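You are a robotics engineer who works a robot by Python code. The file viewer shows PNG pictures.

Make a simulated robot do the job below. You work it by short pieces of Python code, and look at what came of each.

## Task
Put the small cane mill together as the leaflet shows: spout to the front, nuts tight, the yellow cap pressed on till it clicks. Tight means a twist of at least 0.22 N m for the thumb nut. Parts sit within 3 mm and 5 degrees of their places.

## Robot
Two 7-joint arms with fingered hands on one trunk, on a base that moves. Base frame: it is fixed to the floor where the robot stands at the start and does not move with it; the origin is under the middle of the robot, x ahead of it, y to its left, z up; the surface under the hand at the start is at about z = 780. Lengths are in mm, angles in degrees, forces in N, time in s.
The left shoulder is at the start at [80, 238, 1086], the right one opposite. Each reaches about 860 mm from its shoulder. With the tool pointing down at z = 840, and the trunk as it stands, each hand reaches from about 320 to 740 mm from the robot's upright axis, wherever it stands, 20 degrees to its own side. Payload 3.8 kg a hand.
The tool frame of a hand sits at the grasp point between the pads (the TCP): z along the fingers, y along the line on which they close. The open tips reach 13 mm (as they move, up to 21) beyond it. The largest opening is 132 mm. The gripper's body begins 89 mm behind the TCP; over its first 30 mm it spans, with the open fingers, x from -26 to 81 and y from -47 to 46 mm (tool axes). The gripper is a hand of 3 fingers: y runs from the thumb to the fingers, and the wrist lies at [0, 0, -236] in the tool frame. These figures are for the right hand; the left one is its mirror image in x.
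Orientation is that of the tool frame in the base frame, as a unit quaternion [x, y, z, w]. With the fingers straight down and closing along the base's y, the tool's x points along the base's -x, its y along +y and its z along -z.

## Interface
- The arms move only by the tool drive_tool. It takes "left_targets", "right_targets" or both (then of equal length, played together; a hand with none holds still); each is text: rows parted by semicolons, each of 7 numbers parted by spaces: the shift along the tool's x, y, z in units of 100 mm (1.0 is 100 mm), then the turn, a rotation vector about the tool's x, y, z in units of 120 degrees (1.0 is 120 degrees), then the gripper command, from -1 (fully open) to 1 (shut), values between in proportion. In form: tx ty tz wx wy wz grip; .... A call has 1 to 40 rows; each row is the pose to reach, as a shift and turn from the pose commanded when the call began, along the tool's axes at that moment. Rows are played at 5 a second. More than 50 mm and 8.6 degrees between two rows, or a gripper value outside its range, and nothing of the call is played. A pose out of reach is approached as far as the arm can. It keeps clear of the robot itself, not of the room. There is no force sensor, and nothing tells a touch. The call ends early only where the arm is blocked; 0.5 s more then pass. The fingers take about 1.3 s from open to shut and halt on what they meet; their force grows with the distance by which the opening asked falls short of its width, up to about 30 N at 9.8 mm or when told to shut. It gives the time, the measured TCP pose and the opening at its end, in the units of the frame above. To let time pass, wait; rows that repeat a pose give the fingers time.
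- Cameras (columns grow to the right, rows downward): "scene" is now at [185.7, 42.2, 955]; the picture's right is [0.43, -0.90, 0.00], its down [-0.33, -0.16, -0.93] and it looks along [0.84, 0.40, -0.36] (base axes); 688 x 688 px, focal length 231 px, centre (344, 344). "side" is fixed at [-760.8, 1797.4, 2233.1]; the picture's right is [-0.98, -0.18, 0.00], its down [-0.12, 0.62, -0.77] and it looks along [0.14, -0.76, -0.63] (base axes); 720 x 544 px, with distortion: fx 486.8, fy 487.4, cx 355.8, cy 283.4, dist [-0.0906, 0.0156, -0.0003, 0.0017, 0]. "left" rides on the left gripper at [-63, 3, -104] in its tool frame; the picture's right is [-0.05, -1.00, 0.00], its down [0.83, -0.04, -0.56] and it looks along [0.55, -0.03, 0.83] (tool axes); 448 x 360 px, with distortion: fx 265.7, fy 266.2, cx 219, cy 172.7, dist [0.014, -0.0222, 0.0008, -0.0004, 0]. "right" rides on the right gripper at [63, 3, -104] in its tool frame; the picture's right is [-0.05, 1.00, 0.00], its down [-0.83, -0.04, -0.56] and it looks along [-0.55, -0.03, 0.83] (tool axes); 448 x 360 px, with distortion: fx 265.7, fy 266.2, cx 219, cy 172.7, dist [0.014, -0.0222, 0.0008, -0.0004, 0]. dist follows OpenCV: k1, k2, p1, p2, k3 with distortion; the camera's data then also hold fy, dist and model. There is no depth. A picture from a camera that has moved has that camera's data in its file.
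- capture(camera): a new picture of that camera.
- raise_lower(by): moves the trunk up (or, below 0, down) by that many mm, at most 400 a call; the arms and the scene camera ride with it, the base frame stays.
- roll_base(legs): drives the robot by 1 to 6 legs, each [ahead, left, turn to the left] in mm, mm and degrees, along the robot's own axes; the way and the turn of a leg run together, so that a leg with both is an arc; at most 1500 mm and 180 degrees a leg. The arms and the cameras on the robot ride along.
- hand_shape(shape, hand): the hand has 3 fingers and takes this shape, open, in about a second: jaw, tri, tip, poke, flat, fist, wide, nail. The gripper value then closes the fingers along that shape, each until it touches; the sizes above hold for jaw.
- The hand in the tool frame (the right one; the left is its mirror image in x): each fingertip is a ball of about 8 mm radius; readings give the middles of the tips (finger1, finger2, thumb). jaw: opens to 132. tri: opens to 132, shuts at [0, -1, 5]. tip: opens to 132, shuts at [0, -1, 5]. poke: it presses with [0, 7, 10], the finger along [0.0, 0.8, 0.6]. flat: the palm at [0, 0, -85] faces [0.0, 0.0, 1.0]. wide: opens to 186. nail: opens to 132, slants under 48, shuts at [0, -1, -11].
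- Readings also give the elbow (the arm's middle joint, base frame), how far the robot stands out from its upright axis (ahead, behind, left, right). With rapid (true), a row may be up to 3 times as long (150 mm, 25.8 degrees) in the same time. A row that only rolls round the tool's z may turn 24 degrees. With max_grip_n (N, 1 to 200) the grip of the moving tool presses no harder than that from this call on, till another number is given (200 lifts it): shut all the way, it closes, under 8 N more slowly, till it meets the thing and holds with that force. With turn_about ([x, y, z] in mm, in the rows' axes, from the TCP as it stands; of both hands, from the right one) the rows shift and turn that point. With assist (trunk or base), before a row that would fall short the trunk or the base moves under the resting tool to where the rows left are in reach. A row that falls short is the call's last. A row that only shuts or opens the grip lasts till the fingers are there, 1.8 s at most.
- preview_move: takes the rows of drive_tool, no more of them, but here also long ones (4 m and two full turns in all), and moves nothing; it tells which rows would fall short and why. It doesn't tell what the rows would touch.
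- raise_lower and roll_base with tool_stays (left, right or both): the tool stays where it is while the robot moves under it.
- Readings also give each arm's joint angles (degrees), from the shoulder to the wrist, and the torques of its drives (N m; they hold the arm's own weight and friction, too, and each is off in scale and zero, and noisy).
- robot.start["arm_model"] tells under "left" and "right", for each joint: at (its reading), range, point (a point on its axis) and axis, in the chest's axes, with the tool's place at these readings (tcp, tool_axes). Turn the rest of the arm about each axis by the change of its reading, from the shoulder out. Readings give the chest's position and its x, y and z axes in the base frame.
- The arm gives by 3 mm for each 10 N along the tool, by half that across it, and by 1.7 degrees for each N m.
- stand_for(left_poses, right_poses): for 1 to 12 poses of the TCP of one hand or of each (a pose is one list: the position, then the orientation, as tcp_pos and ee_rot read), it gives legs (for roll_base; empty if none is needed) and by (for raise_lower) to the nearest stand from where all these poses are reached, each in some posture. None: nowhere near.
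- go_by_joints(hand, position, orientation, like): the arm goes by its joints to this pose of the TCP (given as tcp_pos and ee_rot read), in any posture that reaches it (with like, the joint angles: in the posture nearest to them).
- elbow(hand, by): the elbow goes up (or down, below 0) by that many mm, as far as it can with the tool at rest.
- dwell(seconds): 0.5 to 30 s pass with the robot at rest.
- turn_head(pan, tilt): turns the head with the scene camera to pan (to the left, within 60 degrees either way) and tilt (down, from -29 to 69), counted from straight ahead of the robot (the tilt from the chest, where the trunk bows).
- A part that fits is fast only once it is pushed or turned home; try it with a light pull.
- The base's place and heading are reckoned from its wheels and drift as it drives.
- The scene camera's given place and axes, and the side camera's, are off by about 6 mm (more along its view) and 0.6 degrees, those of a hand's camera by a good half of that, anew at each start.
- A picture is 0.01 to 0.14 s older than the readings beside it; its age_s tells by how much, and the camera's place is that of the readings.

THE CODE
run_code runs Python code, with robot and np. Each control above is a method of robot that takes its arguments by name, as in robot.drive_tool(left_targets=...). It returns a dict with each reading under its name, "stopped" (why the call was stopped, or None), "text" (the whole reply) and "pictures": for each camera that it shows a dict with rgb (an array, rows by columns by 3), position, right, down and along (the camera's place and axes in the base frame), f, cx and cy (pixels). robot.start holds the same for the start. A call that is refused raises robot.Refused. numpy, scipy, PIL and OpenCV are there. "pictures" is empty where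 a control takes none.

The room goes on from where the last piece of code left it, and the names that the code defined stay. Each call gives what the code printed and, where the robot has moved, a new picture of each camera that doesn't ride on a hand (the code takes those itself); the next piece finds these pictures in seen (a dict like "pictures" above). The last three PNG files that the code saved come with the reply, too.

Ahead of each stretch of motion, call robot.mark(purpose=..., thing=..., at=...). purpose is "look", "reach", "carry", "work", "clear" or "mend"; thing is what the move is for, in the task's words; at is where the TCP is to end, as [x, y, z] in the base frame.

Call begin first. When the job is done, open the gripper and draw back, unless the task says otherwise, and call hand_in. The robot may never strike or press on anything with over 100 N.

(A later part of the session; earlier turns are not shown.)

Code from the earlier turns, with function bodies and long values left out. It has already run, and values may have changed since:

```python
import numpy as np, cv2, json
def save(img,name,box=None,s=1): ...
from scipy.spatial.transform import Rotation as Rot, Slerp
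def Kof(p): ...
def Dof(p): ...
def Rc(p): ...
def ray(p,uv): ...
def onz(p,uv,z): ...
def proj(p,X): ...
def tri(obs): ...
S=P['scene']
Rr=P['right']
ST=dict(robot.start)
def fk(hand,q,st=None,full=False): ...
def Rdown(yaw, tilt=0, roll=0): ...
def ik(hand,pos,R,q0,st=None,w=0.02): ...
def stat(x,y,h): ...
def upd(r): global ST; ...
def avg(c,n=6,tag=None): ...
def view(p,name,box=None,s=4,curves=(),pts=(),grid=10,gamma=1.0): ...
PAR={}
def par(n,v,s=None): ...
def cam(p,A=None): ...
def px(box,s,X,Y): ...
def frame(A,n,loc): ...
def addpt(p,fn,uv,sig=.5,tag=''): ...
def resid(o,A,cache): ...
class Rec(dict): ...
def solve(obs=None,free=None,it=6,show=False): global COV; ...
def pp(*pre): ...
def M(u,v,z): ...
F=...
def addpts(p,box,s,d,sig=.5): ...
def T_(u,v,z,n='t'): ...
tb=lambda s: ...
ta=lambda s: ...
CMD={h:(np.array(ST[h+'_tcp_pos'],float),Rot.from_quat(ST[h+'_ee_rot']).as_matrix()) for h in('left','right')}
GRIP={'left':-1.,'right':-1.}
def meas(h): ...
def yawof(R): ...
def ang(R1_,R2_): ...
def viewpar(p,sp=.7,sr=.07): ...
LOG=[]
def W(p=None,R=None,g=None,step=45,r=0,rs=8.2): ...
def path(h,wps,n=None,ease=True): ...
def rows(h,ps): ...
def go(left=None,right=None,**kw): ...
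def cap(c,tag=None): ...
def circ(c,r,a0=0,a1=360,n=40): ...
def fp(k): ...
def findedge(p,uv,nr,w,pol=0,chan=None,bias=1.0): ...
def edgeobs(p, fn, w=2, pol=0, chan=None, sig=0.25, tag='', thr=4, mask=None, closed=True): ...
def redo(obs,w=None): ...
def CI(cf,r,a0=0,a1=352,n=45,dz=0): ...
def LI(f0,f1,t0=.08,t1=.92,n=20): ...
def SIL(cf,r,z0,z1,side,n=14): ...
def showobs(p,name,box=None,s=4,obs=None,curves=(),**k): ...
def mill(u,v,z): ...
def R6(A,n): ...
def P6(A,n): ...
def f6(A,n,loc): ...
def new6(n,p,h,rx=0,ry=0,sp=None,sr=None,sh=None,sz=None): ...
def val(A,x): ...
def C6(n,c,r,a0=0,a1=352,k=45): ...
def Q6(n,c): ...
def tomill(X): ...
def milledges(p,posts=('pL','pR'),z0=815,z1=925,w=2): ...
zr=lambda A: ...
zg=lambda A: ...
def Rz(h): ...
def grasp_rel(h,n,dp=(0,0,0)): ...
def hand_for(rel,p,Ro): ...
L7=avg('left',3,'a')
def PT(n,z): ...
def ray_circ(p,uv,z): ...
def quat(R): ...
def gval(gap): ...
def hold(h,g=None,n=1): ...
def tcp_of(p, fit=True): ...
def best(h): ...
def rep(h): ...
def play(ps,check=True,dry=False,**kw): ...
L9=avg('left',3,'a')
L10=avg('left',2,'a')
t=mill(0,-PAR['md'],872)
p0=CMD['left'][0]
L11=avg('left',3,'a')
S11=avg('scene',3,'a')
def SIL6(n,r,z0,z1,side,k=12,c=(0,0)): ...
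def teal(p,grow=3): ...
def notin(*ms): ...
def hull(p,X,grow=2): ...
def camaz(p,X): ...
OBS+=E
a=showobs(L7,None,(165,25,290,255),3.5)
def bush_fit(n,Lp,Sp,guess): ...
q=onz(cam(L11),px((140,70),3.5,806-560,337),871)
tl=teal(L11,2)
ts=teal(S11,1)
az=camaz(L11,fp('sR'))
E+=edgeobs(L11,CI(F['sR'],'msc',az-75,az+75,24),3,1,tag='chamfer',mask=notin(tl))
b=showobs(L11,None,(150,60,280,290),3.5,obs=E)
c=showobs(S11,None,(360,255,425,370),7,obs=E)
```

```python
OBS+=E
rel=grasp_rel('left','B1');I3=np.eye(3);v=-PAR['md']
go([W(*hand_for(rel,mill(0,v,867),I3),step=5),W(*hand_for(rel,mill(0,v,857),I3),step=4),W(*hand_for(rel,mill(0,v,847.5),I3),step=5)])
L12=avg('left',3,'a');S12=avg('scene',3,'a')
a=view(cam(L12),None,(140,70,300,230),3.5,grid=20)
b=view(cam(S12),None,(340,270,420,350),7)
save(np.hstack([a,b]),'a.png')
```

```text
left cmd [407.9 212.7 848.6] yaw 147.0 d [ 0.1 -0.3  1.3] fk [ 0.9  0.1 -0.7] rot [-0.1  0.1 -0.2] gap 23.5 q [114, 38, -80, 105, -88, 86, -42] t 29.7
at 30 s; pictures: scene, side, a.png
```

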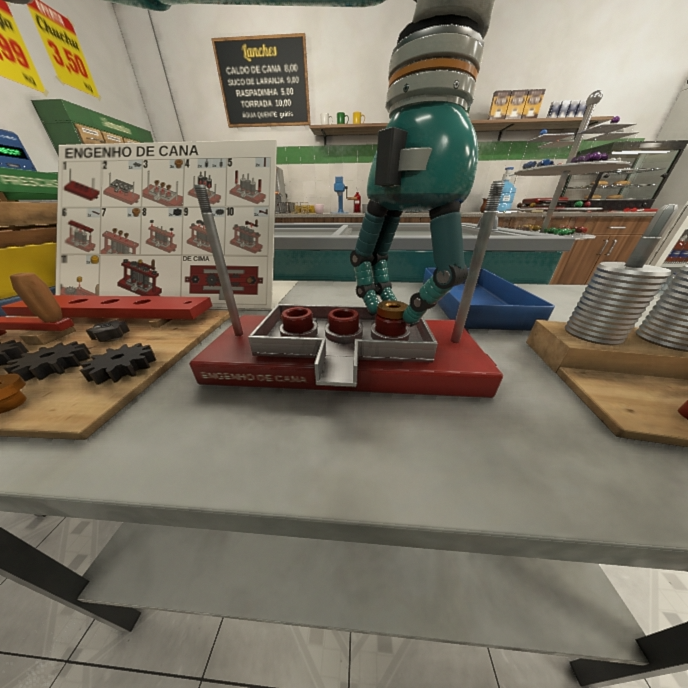

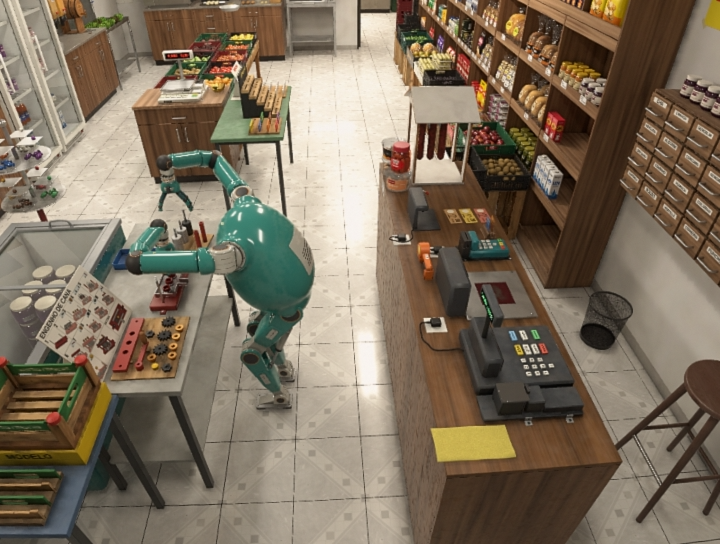

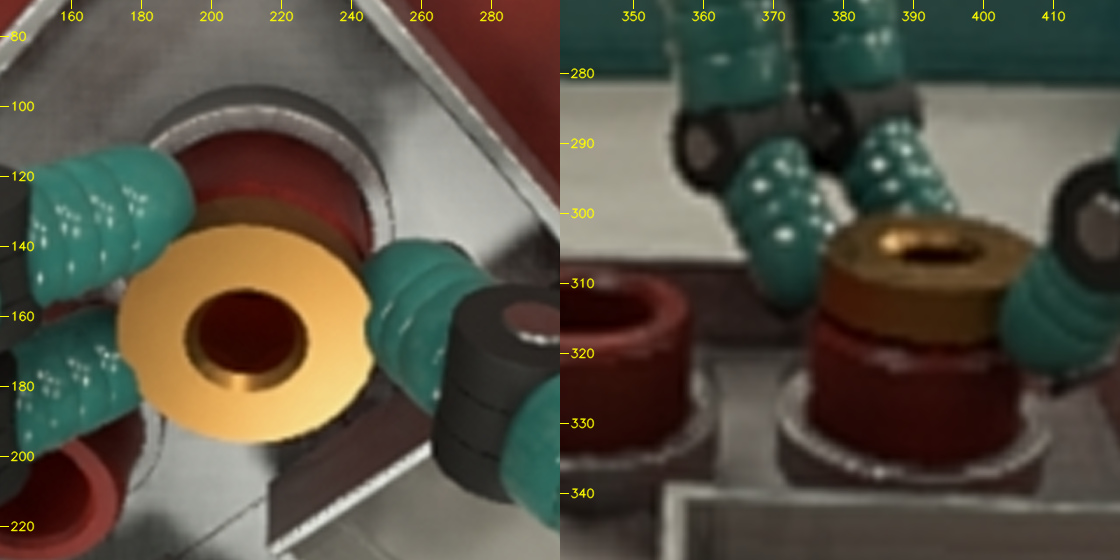

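```python
def release(h,gap,down=0,thing=''):
    p,R=CMD[h];p=p-[0,0,down]
    robot.mark(purpose='clear',thing=thing,at=(p+[0,0,40]).tolist())
    play({h:([(p,R,GRIP[h])] if down else [])+[(p,R,gval(gap))]},check=False)
release('left',42,1.2,'first bush')
p0=CMD['left'][0];b=fp('b3')
robot.mark(purpose='reach',thing='second bush',at=[b[0],b[1],813])
go([W(p0+[0,0,25],step=20),W(p0+[-8,15,150],r=70,g=gval(46)),W((290,480,990),r=90),W((b[0],b[1],880),r=30),W((b[0],b[1],840),step=18)])
L13=avg('left',3,'a');S13=avg('scene',3,'a')
a=view(cam(L13),None,(100,60,340,260),2.8,grid=20,curves=[circ(fp('b3'),16.5),circ(fp('b3'),7.9)])
b=view(cam(S13),None,(340,270,420,350),7)
save(np.hstack([a,b]),'a.png')
```

```text
left cmd [407.9 212.7 847.4] yaw 147.0 d [ 0.5  0.3 -0.1] fk [ 0.9 -0.3 -0.9] rot [-0.2  0.1 -0.2] gap 42.3 q [114, 38, -80, 105, -88, 86, -42] t 31.0
left cmd [213.2 573.5 840. ] yaw 147.0 d [ 1.5  0.3 -0.5] fk [ 2.2 -0.2 -1.9] rot [-0.2  0.1 -0.2] gap 45.6 q [88, 121, -79, 143, -88, 67, -88] t 34.8
at 35 s; pictures: scene, side, a.png
```

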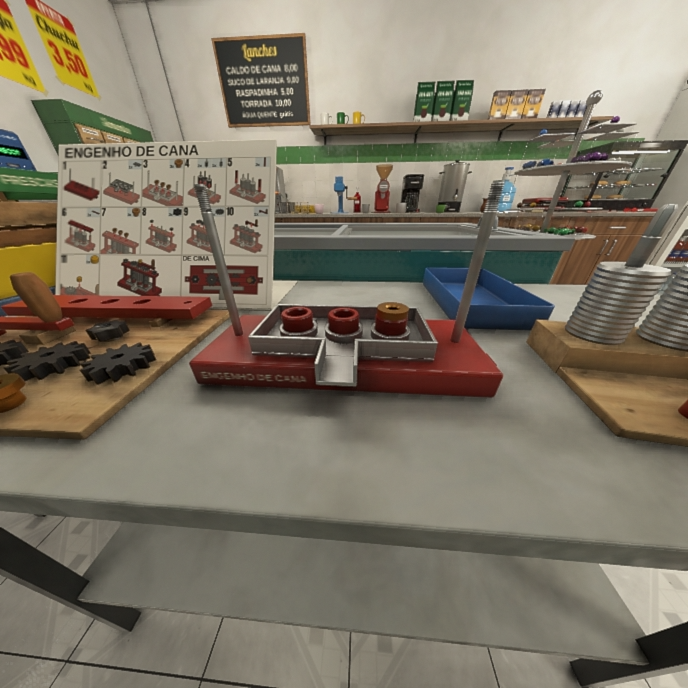

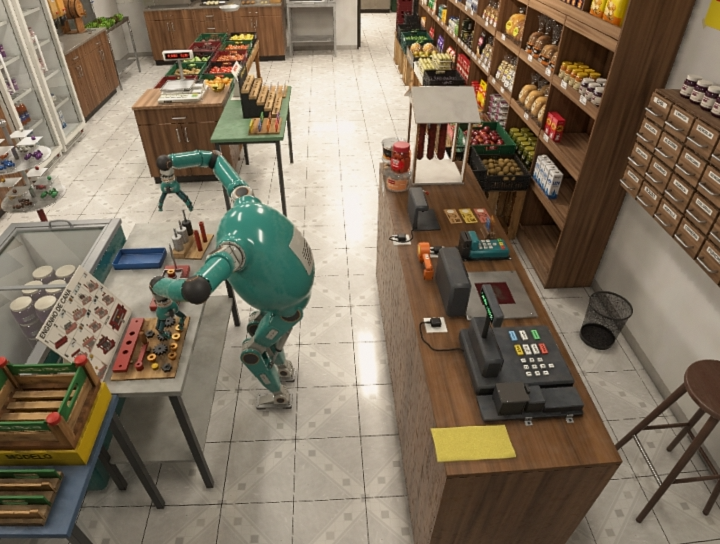

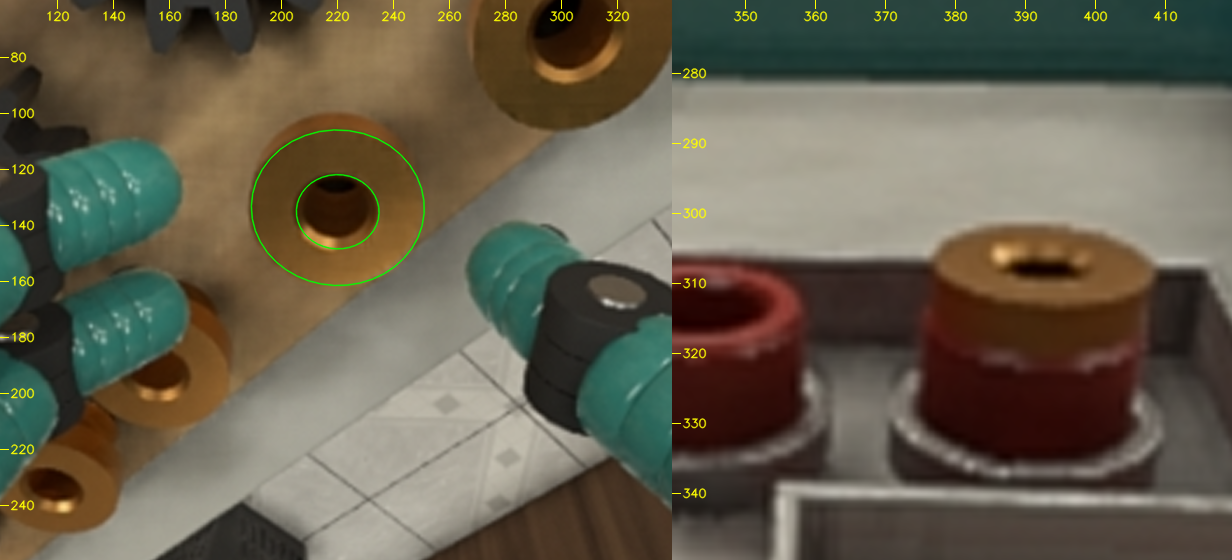

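```python
def err(h): return best(h)-CMD[h][0]
def pick_bush(k,yaw=147,z=813):
    b=fp(k);R=Rdown(yaw);t=np.array([b[0],b[1],z])-2.5*R[:,1]-err('left')*[1,1,.5]
    ps=path('left',[W(t+[0,0,10],R,step=12),W(t,step=6)],ease=False);ps.append((ps[-1][0],ps[-1][1],1.))
    play({'left':ps},max_grip_n=15);print(ST['left_fingertips'])
def fit_bush(n,Lp,Sp,socks,sock):
    st=Lp['st'];p,R=tcp_of(Lp,False);new6(n,p+R@[.5,3.5,0.5],0,sr=2,sh=.001,sz=2)
    tl=teal(Lp,2);ts=teal(Sp,1)
    e=edgeobs(Lp,C6(n,(0,0,0),'bri'),7,1,tag='hole')
    solve(e,free=lambda s:s in(n+'x',n+'y'))
    E=edgeobs(Lp,C6(n,(0,0,0),'br',k=60),3,0,mask=notin(tl),tag='flange')+edgeobs(Lp,C6(n,(0,0,0),'bri'),2,1,tag='hole')
    for sd in(-1,1): E+=edgeobs(Sp,SIL6(n,'bbr',-21,-12,sd),3,closed=False,tag='body',mask=notin(ts))
    E+=milledges(Sp)
    for k in socks: E+=edgeobs(Sp,CI(F[k],'msc',camaz(Sp,fp(k))-70,camaz(Sp,fp(k))+70,12),2,1,tag='chamfer',mask=notin(ts))
    az=camaz(Lp,fp(sock))
    E+=edgeobs(Lp,CI(F[sock],'msc',az-75,az+75,24),4,1,tag='chamfer',mask=notin(tl))
    fr=lambda s:s.startswith((n,'v%d_'%Lp['id'],'v%d_'%Sp['id']))
    solve(E,fr);redo(E,1.5);solve(E,fr);pp(n);print(tomill(f6(PAR,n,[[0,0,0],[0,0,-24]])))
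    u,v=proj(cam(Sp),P6(PAR,n))[0].astype(int)
    b=showobs(Lp,None,(150,80,280,210),4,obs=E);c=showobs(Sp,None,(u-40,v-15,u+40,v+50),8,obs=E)
    save(np.hstack([b,c]),'a.png');return E
pick_bush('b3')
t=mill(0,0,872)-Rdown(147)@[.5,3.8,0];p0=CMD['left'][0]
robot.mark(purpose='carry',thing='second bush',at=(t-[0,0,24]).tolist())
go([W(p0+[0,0,40],step=18,r=15),W((290,480,1015),r=80),W((t[0]-8,t[1]+20,1015),r=70),W(t+[0,0,22],step=40),W(t,step=10)])
L14=avg('left',3,'a');S14=avg('scene',3,'a')
E=fit_bush('B2',L14,S14,['sL','sM'],'sM')
```

```text
left cmd [210.  571.3 813.6] yaw 147.0 d [ 0.1 -1.8 -0.6] fk [ 1.  -0.9 -2.4] rot [-0.1  0.  -0.2] gap 24.2 q [85, 120, -82, 143, -92, 61, -87] t 37.4
[[-12.0, 21.7, 4.1], [12.2, 20.5, 4.8], [0.4, -20.3, 4.3]]
left cmd [393.1 264.3 872. ] yaw 147.0 d [-1.4 -3.6 -1. ] fk [-0.  -2.8 -2.1] rot [-0.1  0.  -0.2] gap 24.2 q [113, 49, -76, 114, -86, 87, -43] t 41.5
median abs px 0.13
median abs px 0.13
median abs px 0.13
B2x=395.99(0.18)  B2y=263.48(0.13)  B2z=871.65(0.46)  B2h=-0.00(0.00)  B2rx=-1.15(0.51)  B2ry=0.23(0.59)
[[  0.15  -4.45 871.65]
 [ -0.06  -4.89 847.65]]
at 41 s; pictures: scene, side, a.png
```

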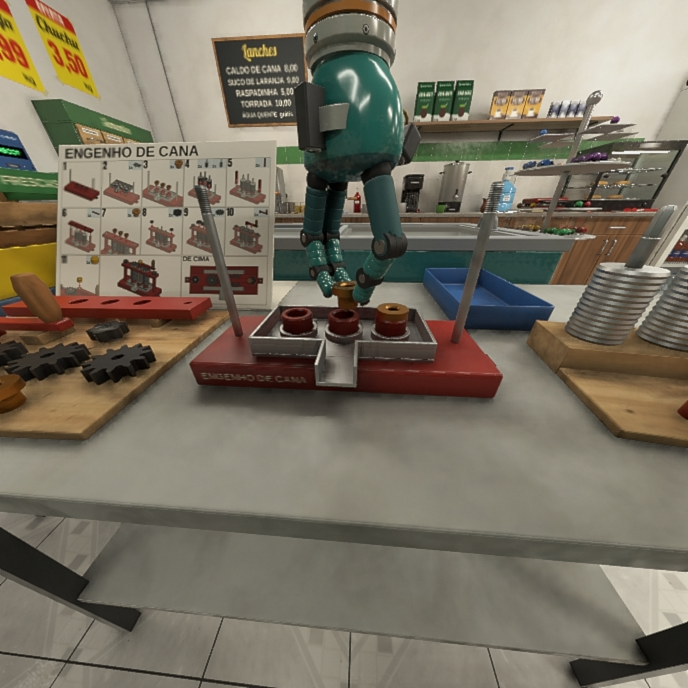

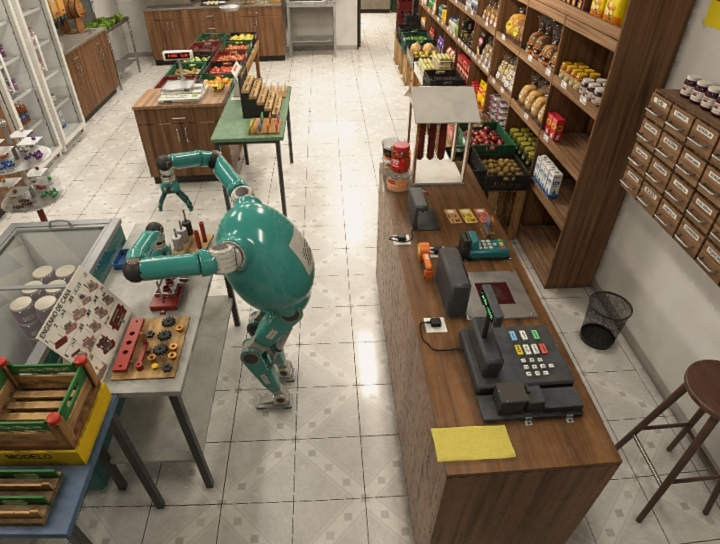

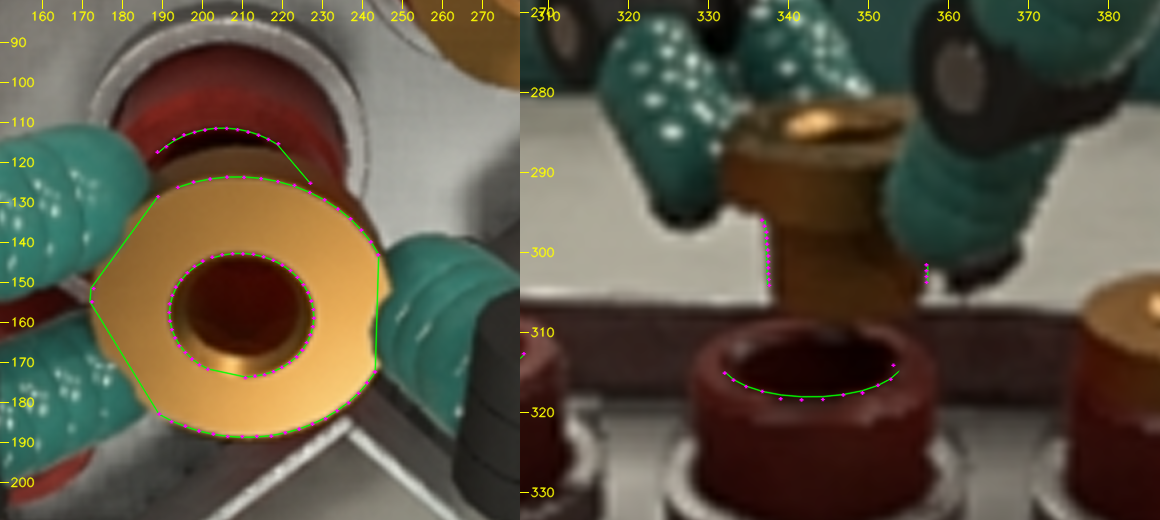

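```python
def rel_now(h,n): return grasp_rel(h,n)
rel=grasp_rel('left','B2');e0=err('left');print(e0)
go([W(*hand_for(rel,mill(0,-1,866),I3),step=4)])
print('change of error',err('left')-e0)
L15=avg('left',3,'a');S15=avg('scene',3,'a')
E=fit_bush('B2',L15,S15,['sL'],'sM')
```

```text
[-0.72 -3.18 -1.56]
left cmd [392.2 267.6 866.4] yaw 147.0 d [ 0.  -2.4 -0.1] fk [ 0.8 -2.3 -1.1] rot [-0.2 -0.3 -0.2] gap 23.5 q [113, 49, -77, 115, -87, 87, -42] t 42.2
change of error [1.14 0.83 1.  ]
median abs px 0.16
median abs px 0.13
median abs px 0.13
B2x=395.30(0.18)  B2y=267.93(0.12)  B2z=866.44(0.47)  B2h=-0.00(0.00)  B2rx=-0.53(0.51)  B2ry=-0.14(0.58)
[[  0.53   0.04 866.44]
 [  0.54  -0.19 842.44]]
at 42 s; pictures: scene, side, a.png
```

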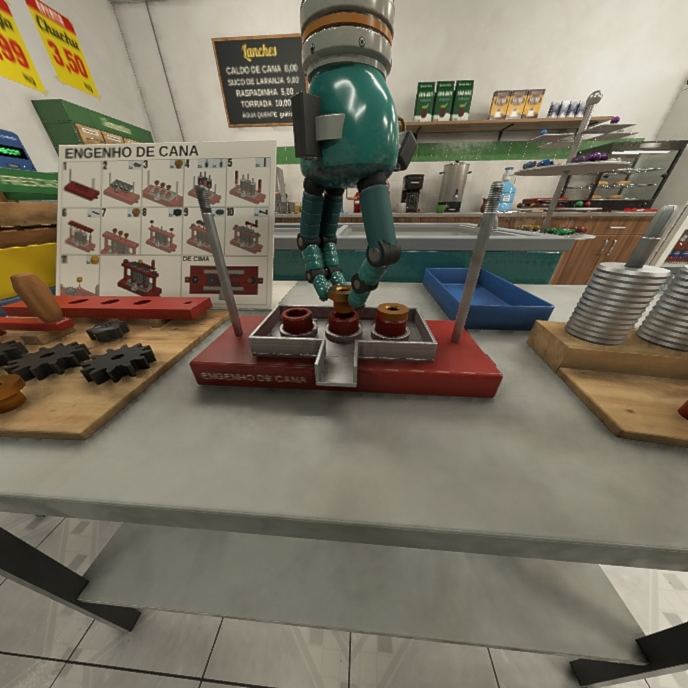

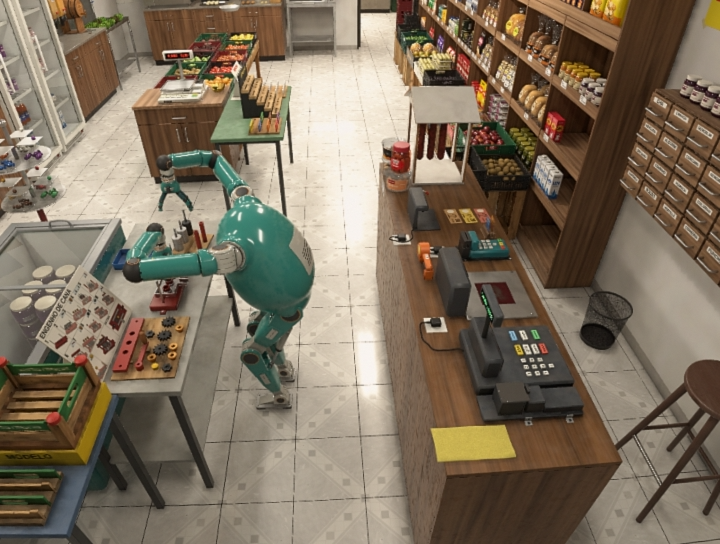

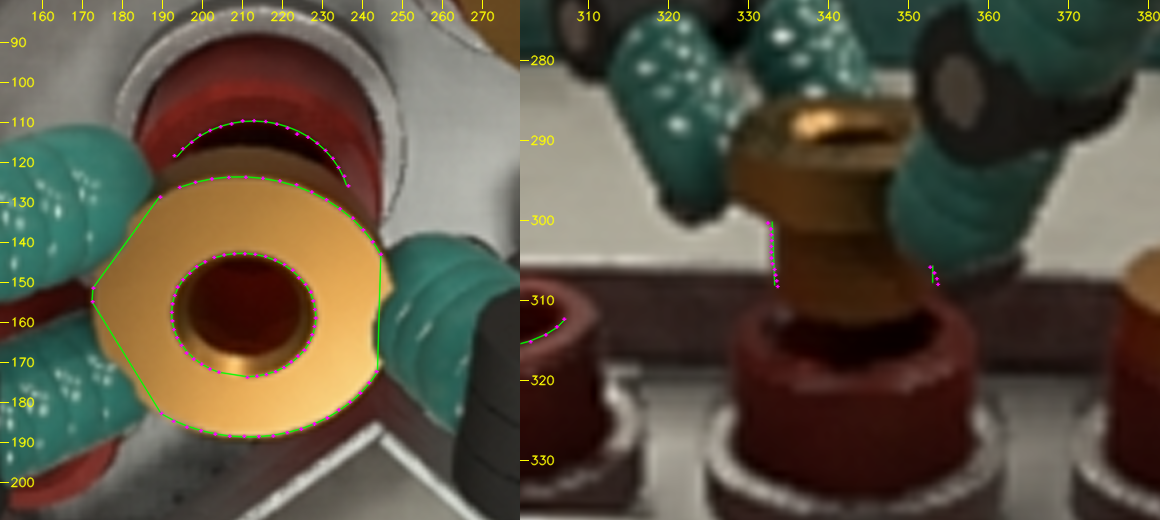

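```python
rel=grasp_rel('left','B2')
go([W(*hand_for(rel,mill(0,-.3,858),I3),step=4),W(*hand_for(rel,mill(0,-.5,846.5),I3),step=5)])
L16=avg('left',2,'a');S16=avg('scene',2,'a')
a=view(cam(L16),None,(140,70,300,230),2.5,grid=20)
b=view(cam(S16),None,(300,270,420,350),5)
save(np.hstack([a,b]),'a.png')
```

```text
left cmd [391.8 267.  846.4] yaw 147.0 d [-0.4 -0.7  0.2] fk [ 0.9 -0.1 -0.2] rot [-0.2 -0.2 -0.2] gap 23.0 q [111, 48, -78, 115, -89, 86, -42] t 43.6
at 44 s; pictures: scene, side, a.png
```

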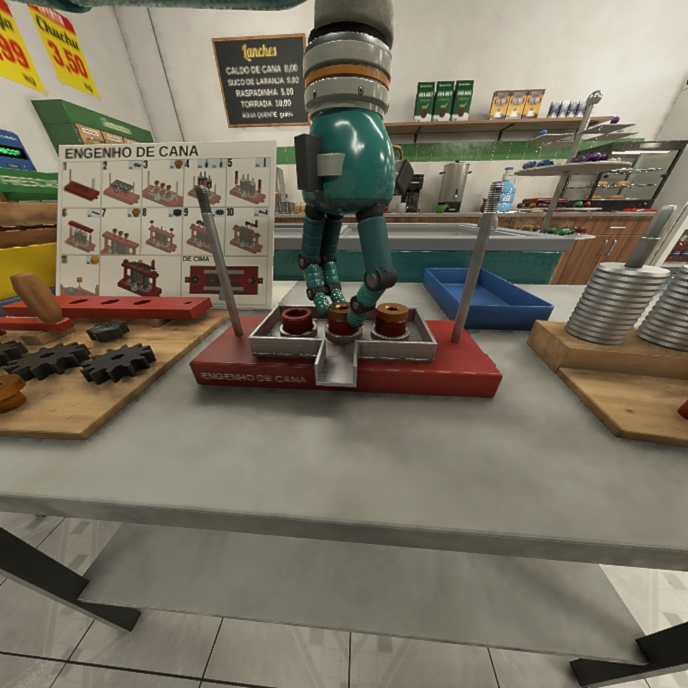

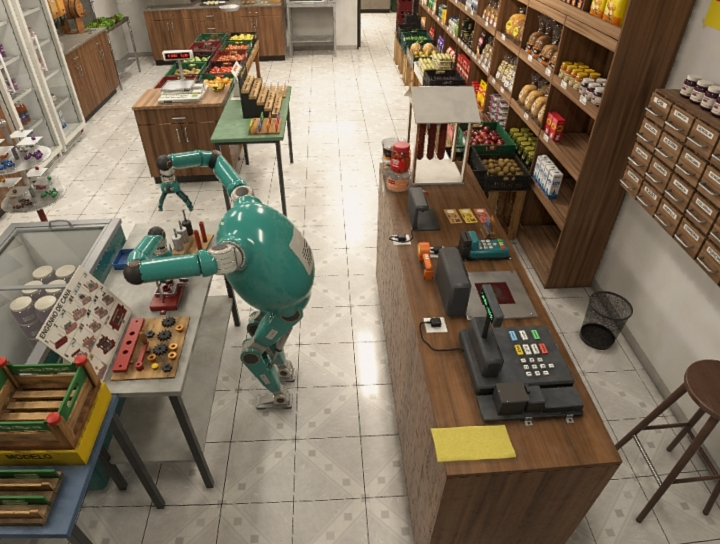

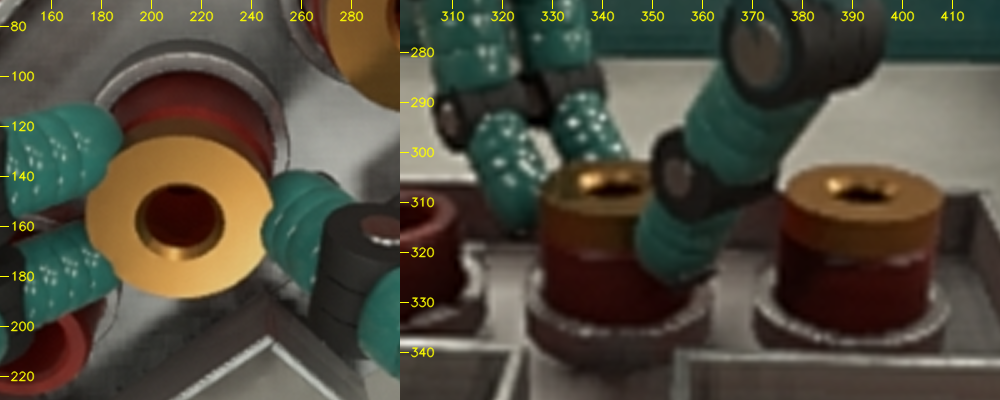

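```python
release('left',42,0,'second bush')
p0=CMD['left'][0];b=fp('b4')
robot.mark(purpose='reach',thing='third bush',at=[b[0],b[1],813])
bb=b-2.5*Rdown(147)[:,1]
go([W(p0+[0,0,25],step=20),W(p0+[-5,10,160],r=60,g=gval(46)),W((285,500,1000),r=90),W((bb[0],bb[1],880),r=30),W((bb[0],bb[1],835),step=15)])
L17=avg('left',3,'a')
view(cam(L17),'a.png',(100,60,340,260),2.8,grid=20,curves=[circ(fp('b4'),16.5),circ(fp('b4'),7.9)])
```

```text
left cmd [391.8 267.  846.4] yaw 147.0 d [-0.7 -0.7 -0.3] fk [ 0.3 -0.4 -1.1] rot [-0.2 -0.2 -0.2] gap 41.8 q [111, 48, -78, 115, -89, 86, -42] t 44.8
left cmd [197.7 626.1 835. ] yaw 147.0 d [-1.7  1.2 -0.7] fk [-0.7 -0.2  0.8] rot [0.1 0.  0. ] gap 45.3 q [91, 128, -88, 138, -87, 62, -102] t 48.8
at 49 s; pictures: scene, side, a.png
```

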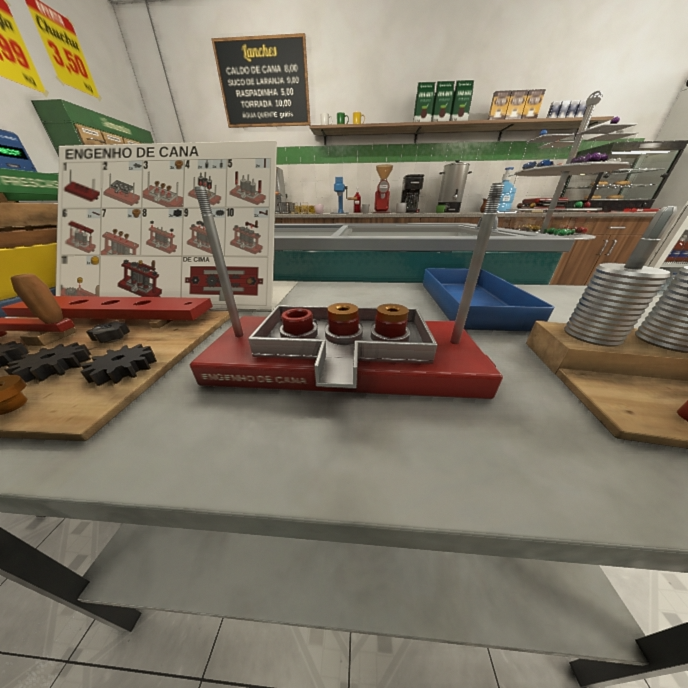

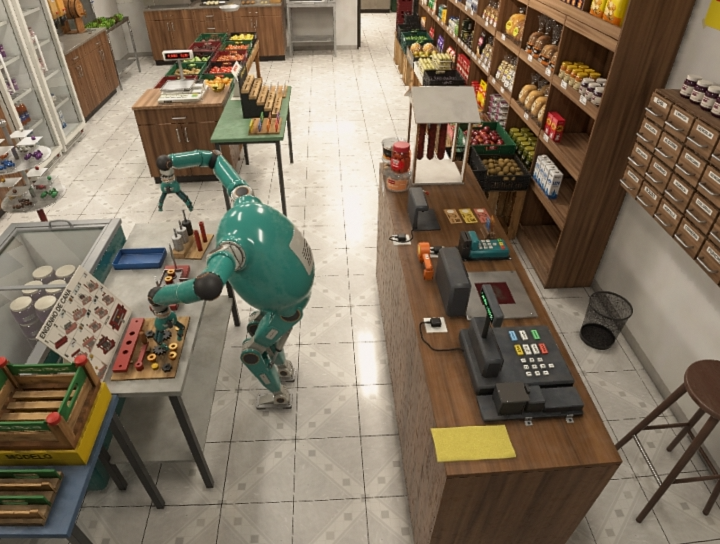

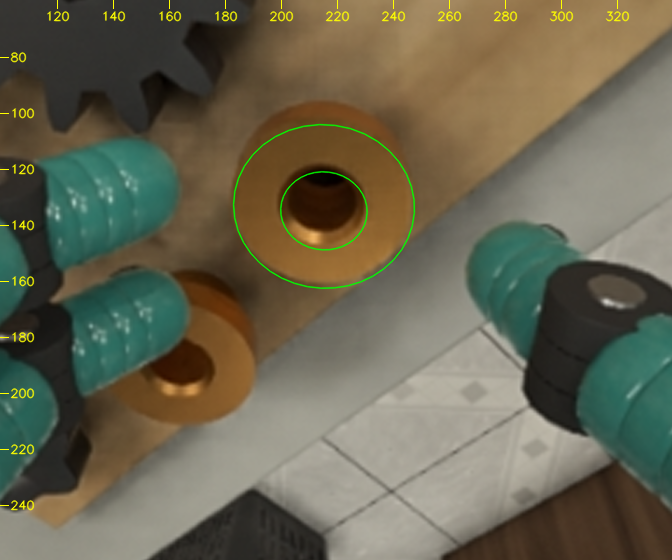

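```python
c=cam(L17);bx=(100,60)
b4=onz(c,px(bx,2.8,321,205),812.3);b5=onz(c,px(bx,2.8,182,368),812.3)
teeth=[onz(c,px(bx,2.8,*xy),803.2) for xy in[(62,131),(139,132),(212,89),(243,10)]]
print(b4,b5,fp('b4'),np.array(teeth),[np.linalg.norm(t-fp('g3')) for t in teeth])
for yaw in(147,153,160):
  for gap in(46,41):
    R=Rdown(yaw);t=b4-2.5*R[:,1];t[2]=814
    out=[]
    for x in(-12,12):
        f=t+R@[x,gap/2+8.5,4.8];out.append(round(min(np.linalg.norm(f-q) for q in teeth)-8,1));out.append(round(np.linalg.norm((f-b5)[:2])-24.6,1));out.append(round(np.linalg.norm((f-b4)[:2])-24.6,1))
    print(yaw,gap,out,'thumb',gap/2+8.5+2.5-24.6)
```

```text
[200.38 627.95 812.3 ] [182.04 672.98 812.3 ] [199.03 628.24 812.34] [[233.12 664.62 803.2 ]
 [225.94 652.29 803.2 ]
 [225.8  635.89 803.2 ]
 [234.13 623.61 803.2 ]] [np.float64(27.418205601991367), np.float64(27.073237383489364), np.float64(27.53749452642118), np.float64(27.54846538263603)]
147 46 [np.float64(0.9), np.float64(27.3), np.float64(6.8), np.float64(13.7), np.float64(3.3), np.float64(6.8)] thumb 9.399999999999999
147 41 [np.float64(1.9), np.float64(27.3), np.float64(4.5), np.float64(14.5), np.float64(3.3), np.float64(4.5)] thumb 6.899999999999999
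153 46 [np.float64(-0.6), np.float64(24.3), np.float64(6.8), np.float64(16.8), np.float64(0.3), np.float64(6.8)] thumb 9.399999999999999
153 41 [np.float64(1.1), np.float64(24.5), np.float64(4.5), np.float64(17.4), np.float64(0.7), np.float64(4.5)] thumb 6.899999999999999
160 46 [np.float64(-0.5), np.float64(20.6), np.float64(6.8), np.float64(20.5), np.float64(-2.8), np.float64(6.8)] thumb 9.399999999999999
160 41 [np.float64(0.7), np.float64(21.0), np.float64(4.5), np.float64(20.8), np.float64(-1.9), np.float64(4.5)] thumb 6.899999999999999
at 49 s; pictures: none, as the robot has not moved
```

```python
PAR['b4x'],PAR['b4y']=b4[:2]
R=Rdown(145);t=np.array([b4[0],b4[1],814.])-3*R[:,1]-err('left')*[.5,.5,0]
ps=path('left',[W(t+[0,0,10],R,g=gval(40),step=10),W(t,step=5)],ease=False);ps.append((ps[-1][0],ps[-1][1],1.))
play({'left':ps},max_grip_n=15);print(ST['left_fingertips'])
t=mill(0,PAR['md'],871)-Rdown(145)@[-1,3.8,0];p0=CMD['left'][0]
robot.mark(purpose='carry',thing='third bush',at=(t-[0,0,23]).tolist())
go([W(p0+[0,0,40],step=18,r=15),W((280,510,1020),r=80),W((t[0]-2,t[1]+3,1025),r=45),W(t+[0,0,35],step=40),W(t+[0,0,10],step=14),W(t,step=6)])
L18=avg('left',3,'a');S18=avg('scene',3,'a')
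E=fit_bush('B3',L18,S18,[],'sL')
```

```text
left cmd [199.2 625.3 814. ] yaw 145.0 d [-0.8  0.9 -0.9] fk [ 0.7  0.1 -0.2] rot [-0.3 -0.  -0. ] gap 27.4 q [89, 126, -90, 136, -88, 58, -104] t 51.4
[[-11.2, 22.6, 3.9], [12.0, 22.1, 4.0], [0.6, -18.7, 2.9]]
left cmd [379.5 316.  871. ] yaw 145.0 d [ 1.3 -2.8 -0.6] fk [ 0.8 -1.5 -0.9] rot [-0.1  0.  -0. ] gap 26.1 q [110, 59, -75, 121, -86, 86, -49] t 55.6
median abs px 0.40
median abs px 0.14
median abs px 0.12
B3x=383.31(0.15)  B3y=318.01(0.11)  B3z=869.32(0.42)  B3h=-0.00(0.00)  B3rx=-1.85(0.52)  B3ry=-0.60(0.54)
[[  0.69  51.53 869.32]
 [  0.75  50.72 845.34]]
at 56 s; pictures: scene, side, a.png
```

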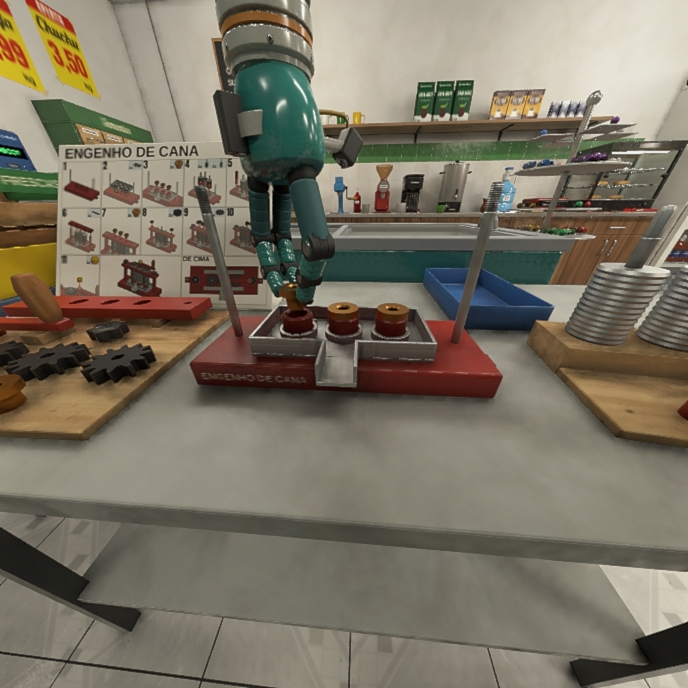

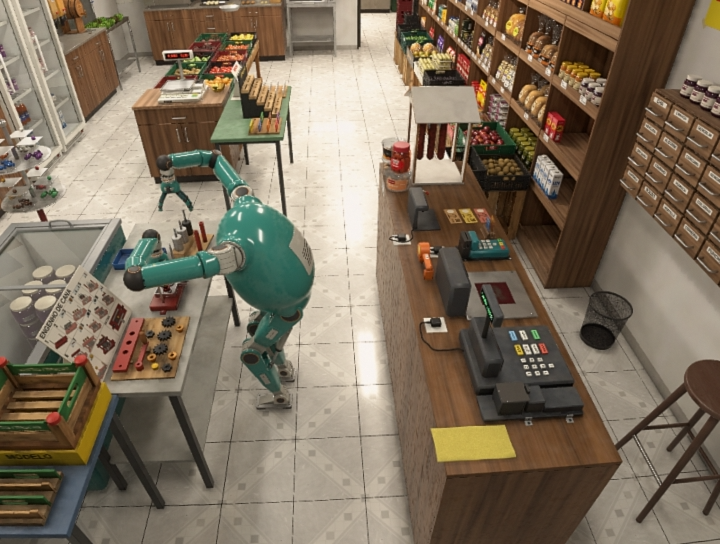

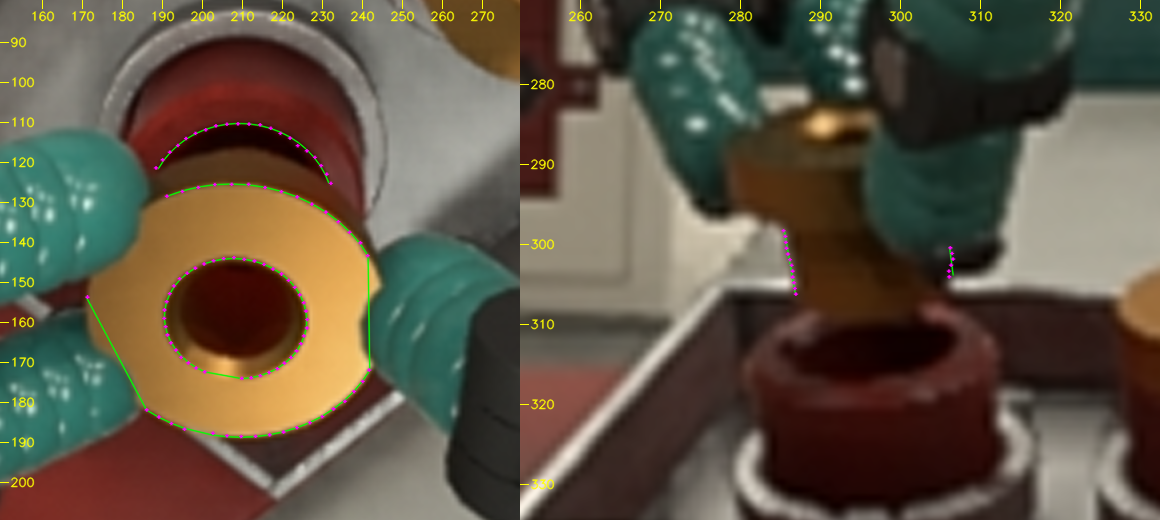

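```python
PAR['B3rx']=-1.2;PAR['B3ry']=-.3
rel=grasp_rel('left','B3');e0=err('left');v=PAR['md']
go([W(*hand_for(rel,mill(0,v,864)+.4*e0,I3),step=4),W(*hand_for(rel,mill(0,v,857)+.6*e0,I3),step=4),W(*hand_for(rel,mill(0,v,847)+.8*e0,I3),step=5)])
L19=avg('left',2,'a');S19=avg('scene',2,'a')
a=view(cam(L19),None,(140,70,300,230),2.5,grid=20)
b=view(cam(S19),None,(260,270,380,350),5)
save(np.hstack([a,b]),'a.png')
```

```text
left cmd [379.5 314.8 848. ] yaw 145.0 d [-0.1 -0.2  0.3] fk [ 0.1 -0.5 -0.1] rot [-0.1  0.2 -0. ] gap 26.4 q [108, 57, -77, 120, -89, 86, -48] t 57.3
at 57 s; pictures: scene, side, a.png
```

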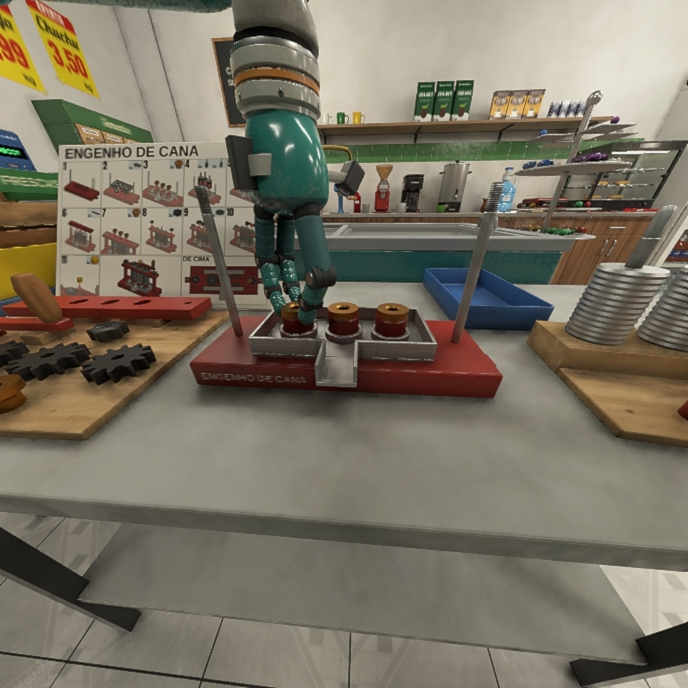

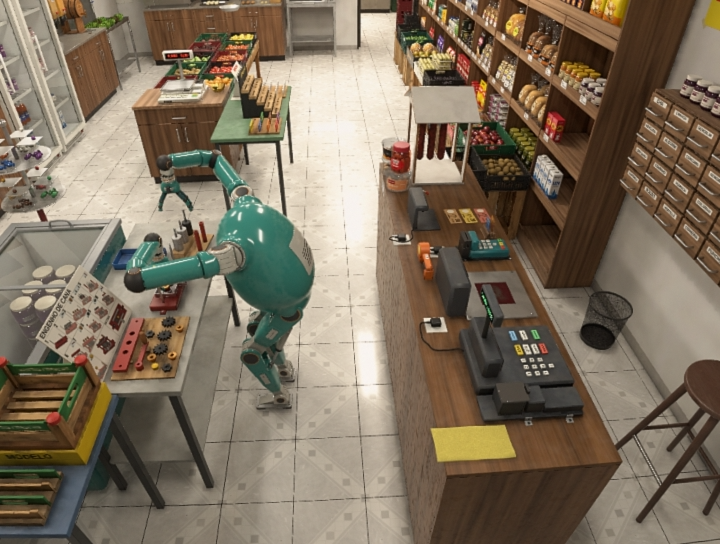

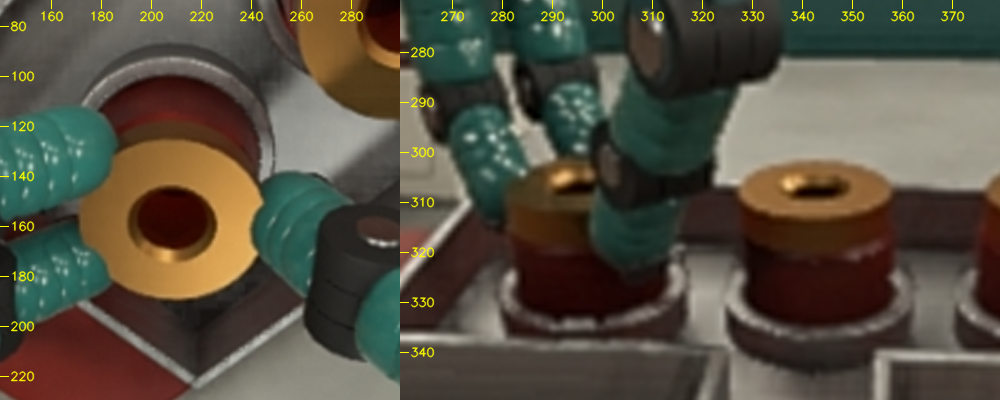

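```python
view(cam(S),'a.png',(430,250,688,520),4)
view(cam(Rr),'b.png',(50,30,250,220),5)
R4=avg('right',3,'a')
a=view(cam(R4),None,(160,0,330,130),4);b=view(cam(S19),None,(528,195,688,355),3.25)
save(np.hstack([a,b]),'c.png')
```

```text
at 57 s; pictures: a.png, b.png, c.png
```

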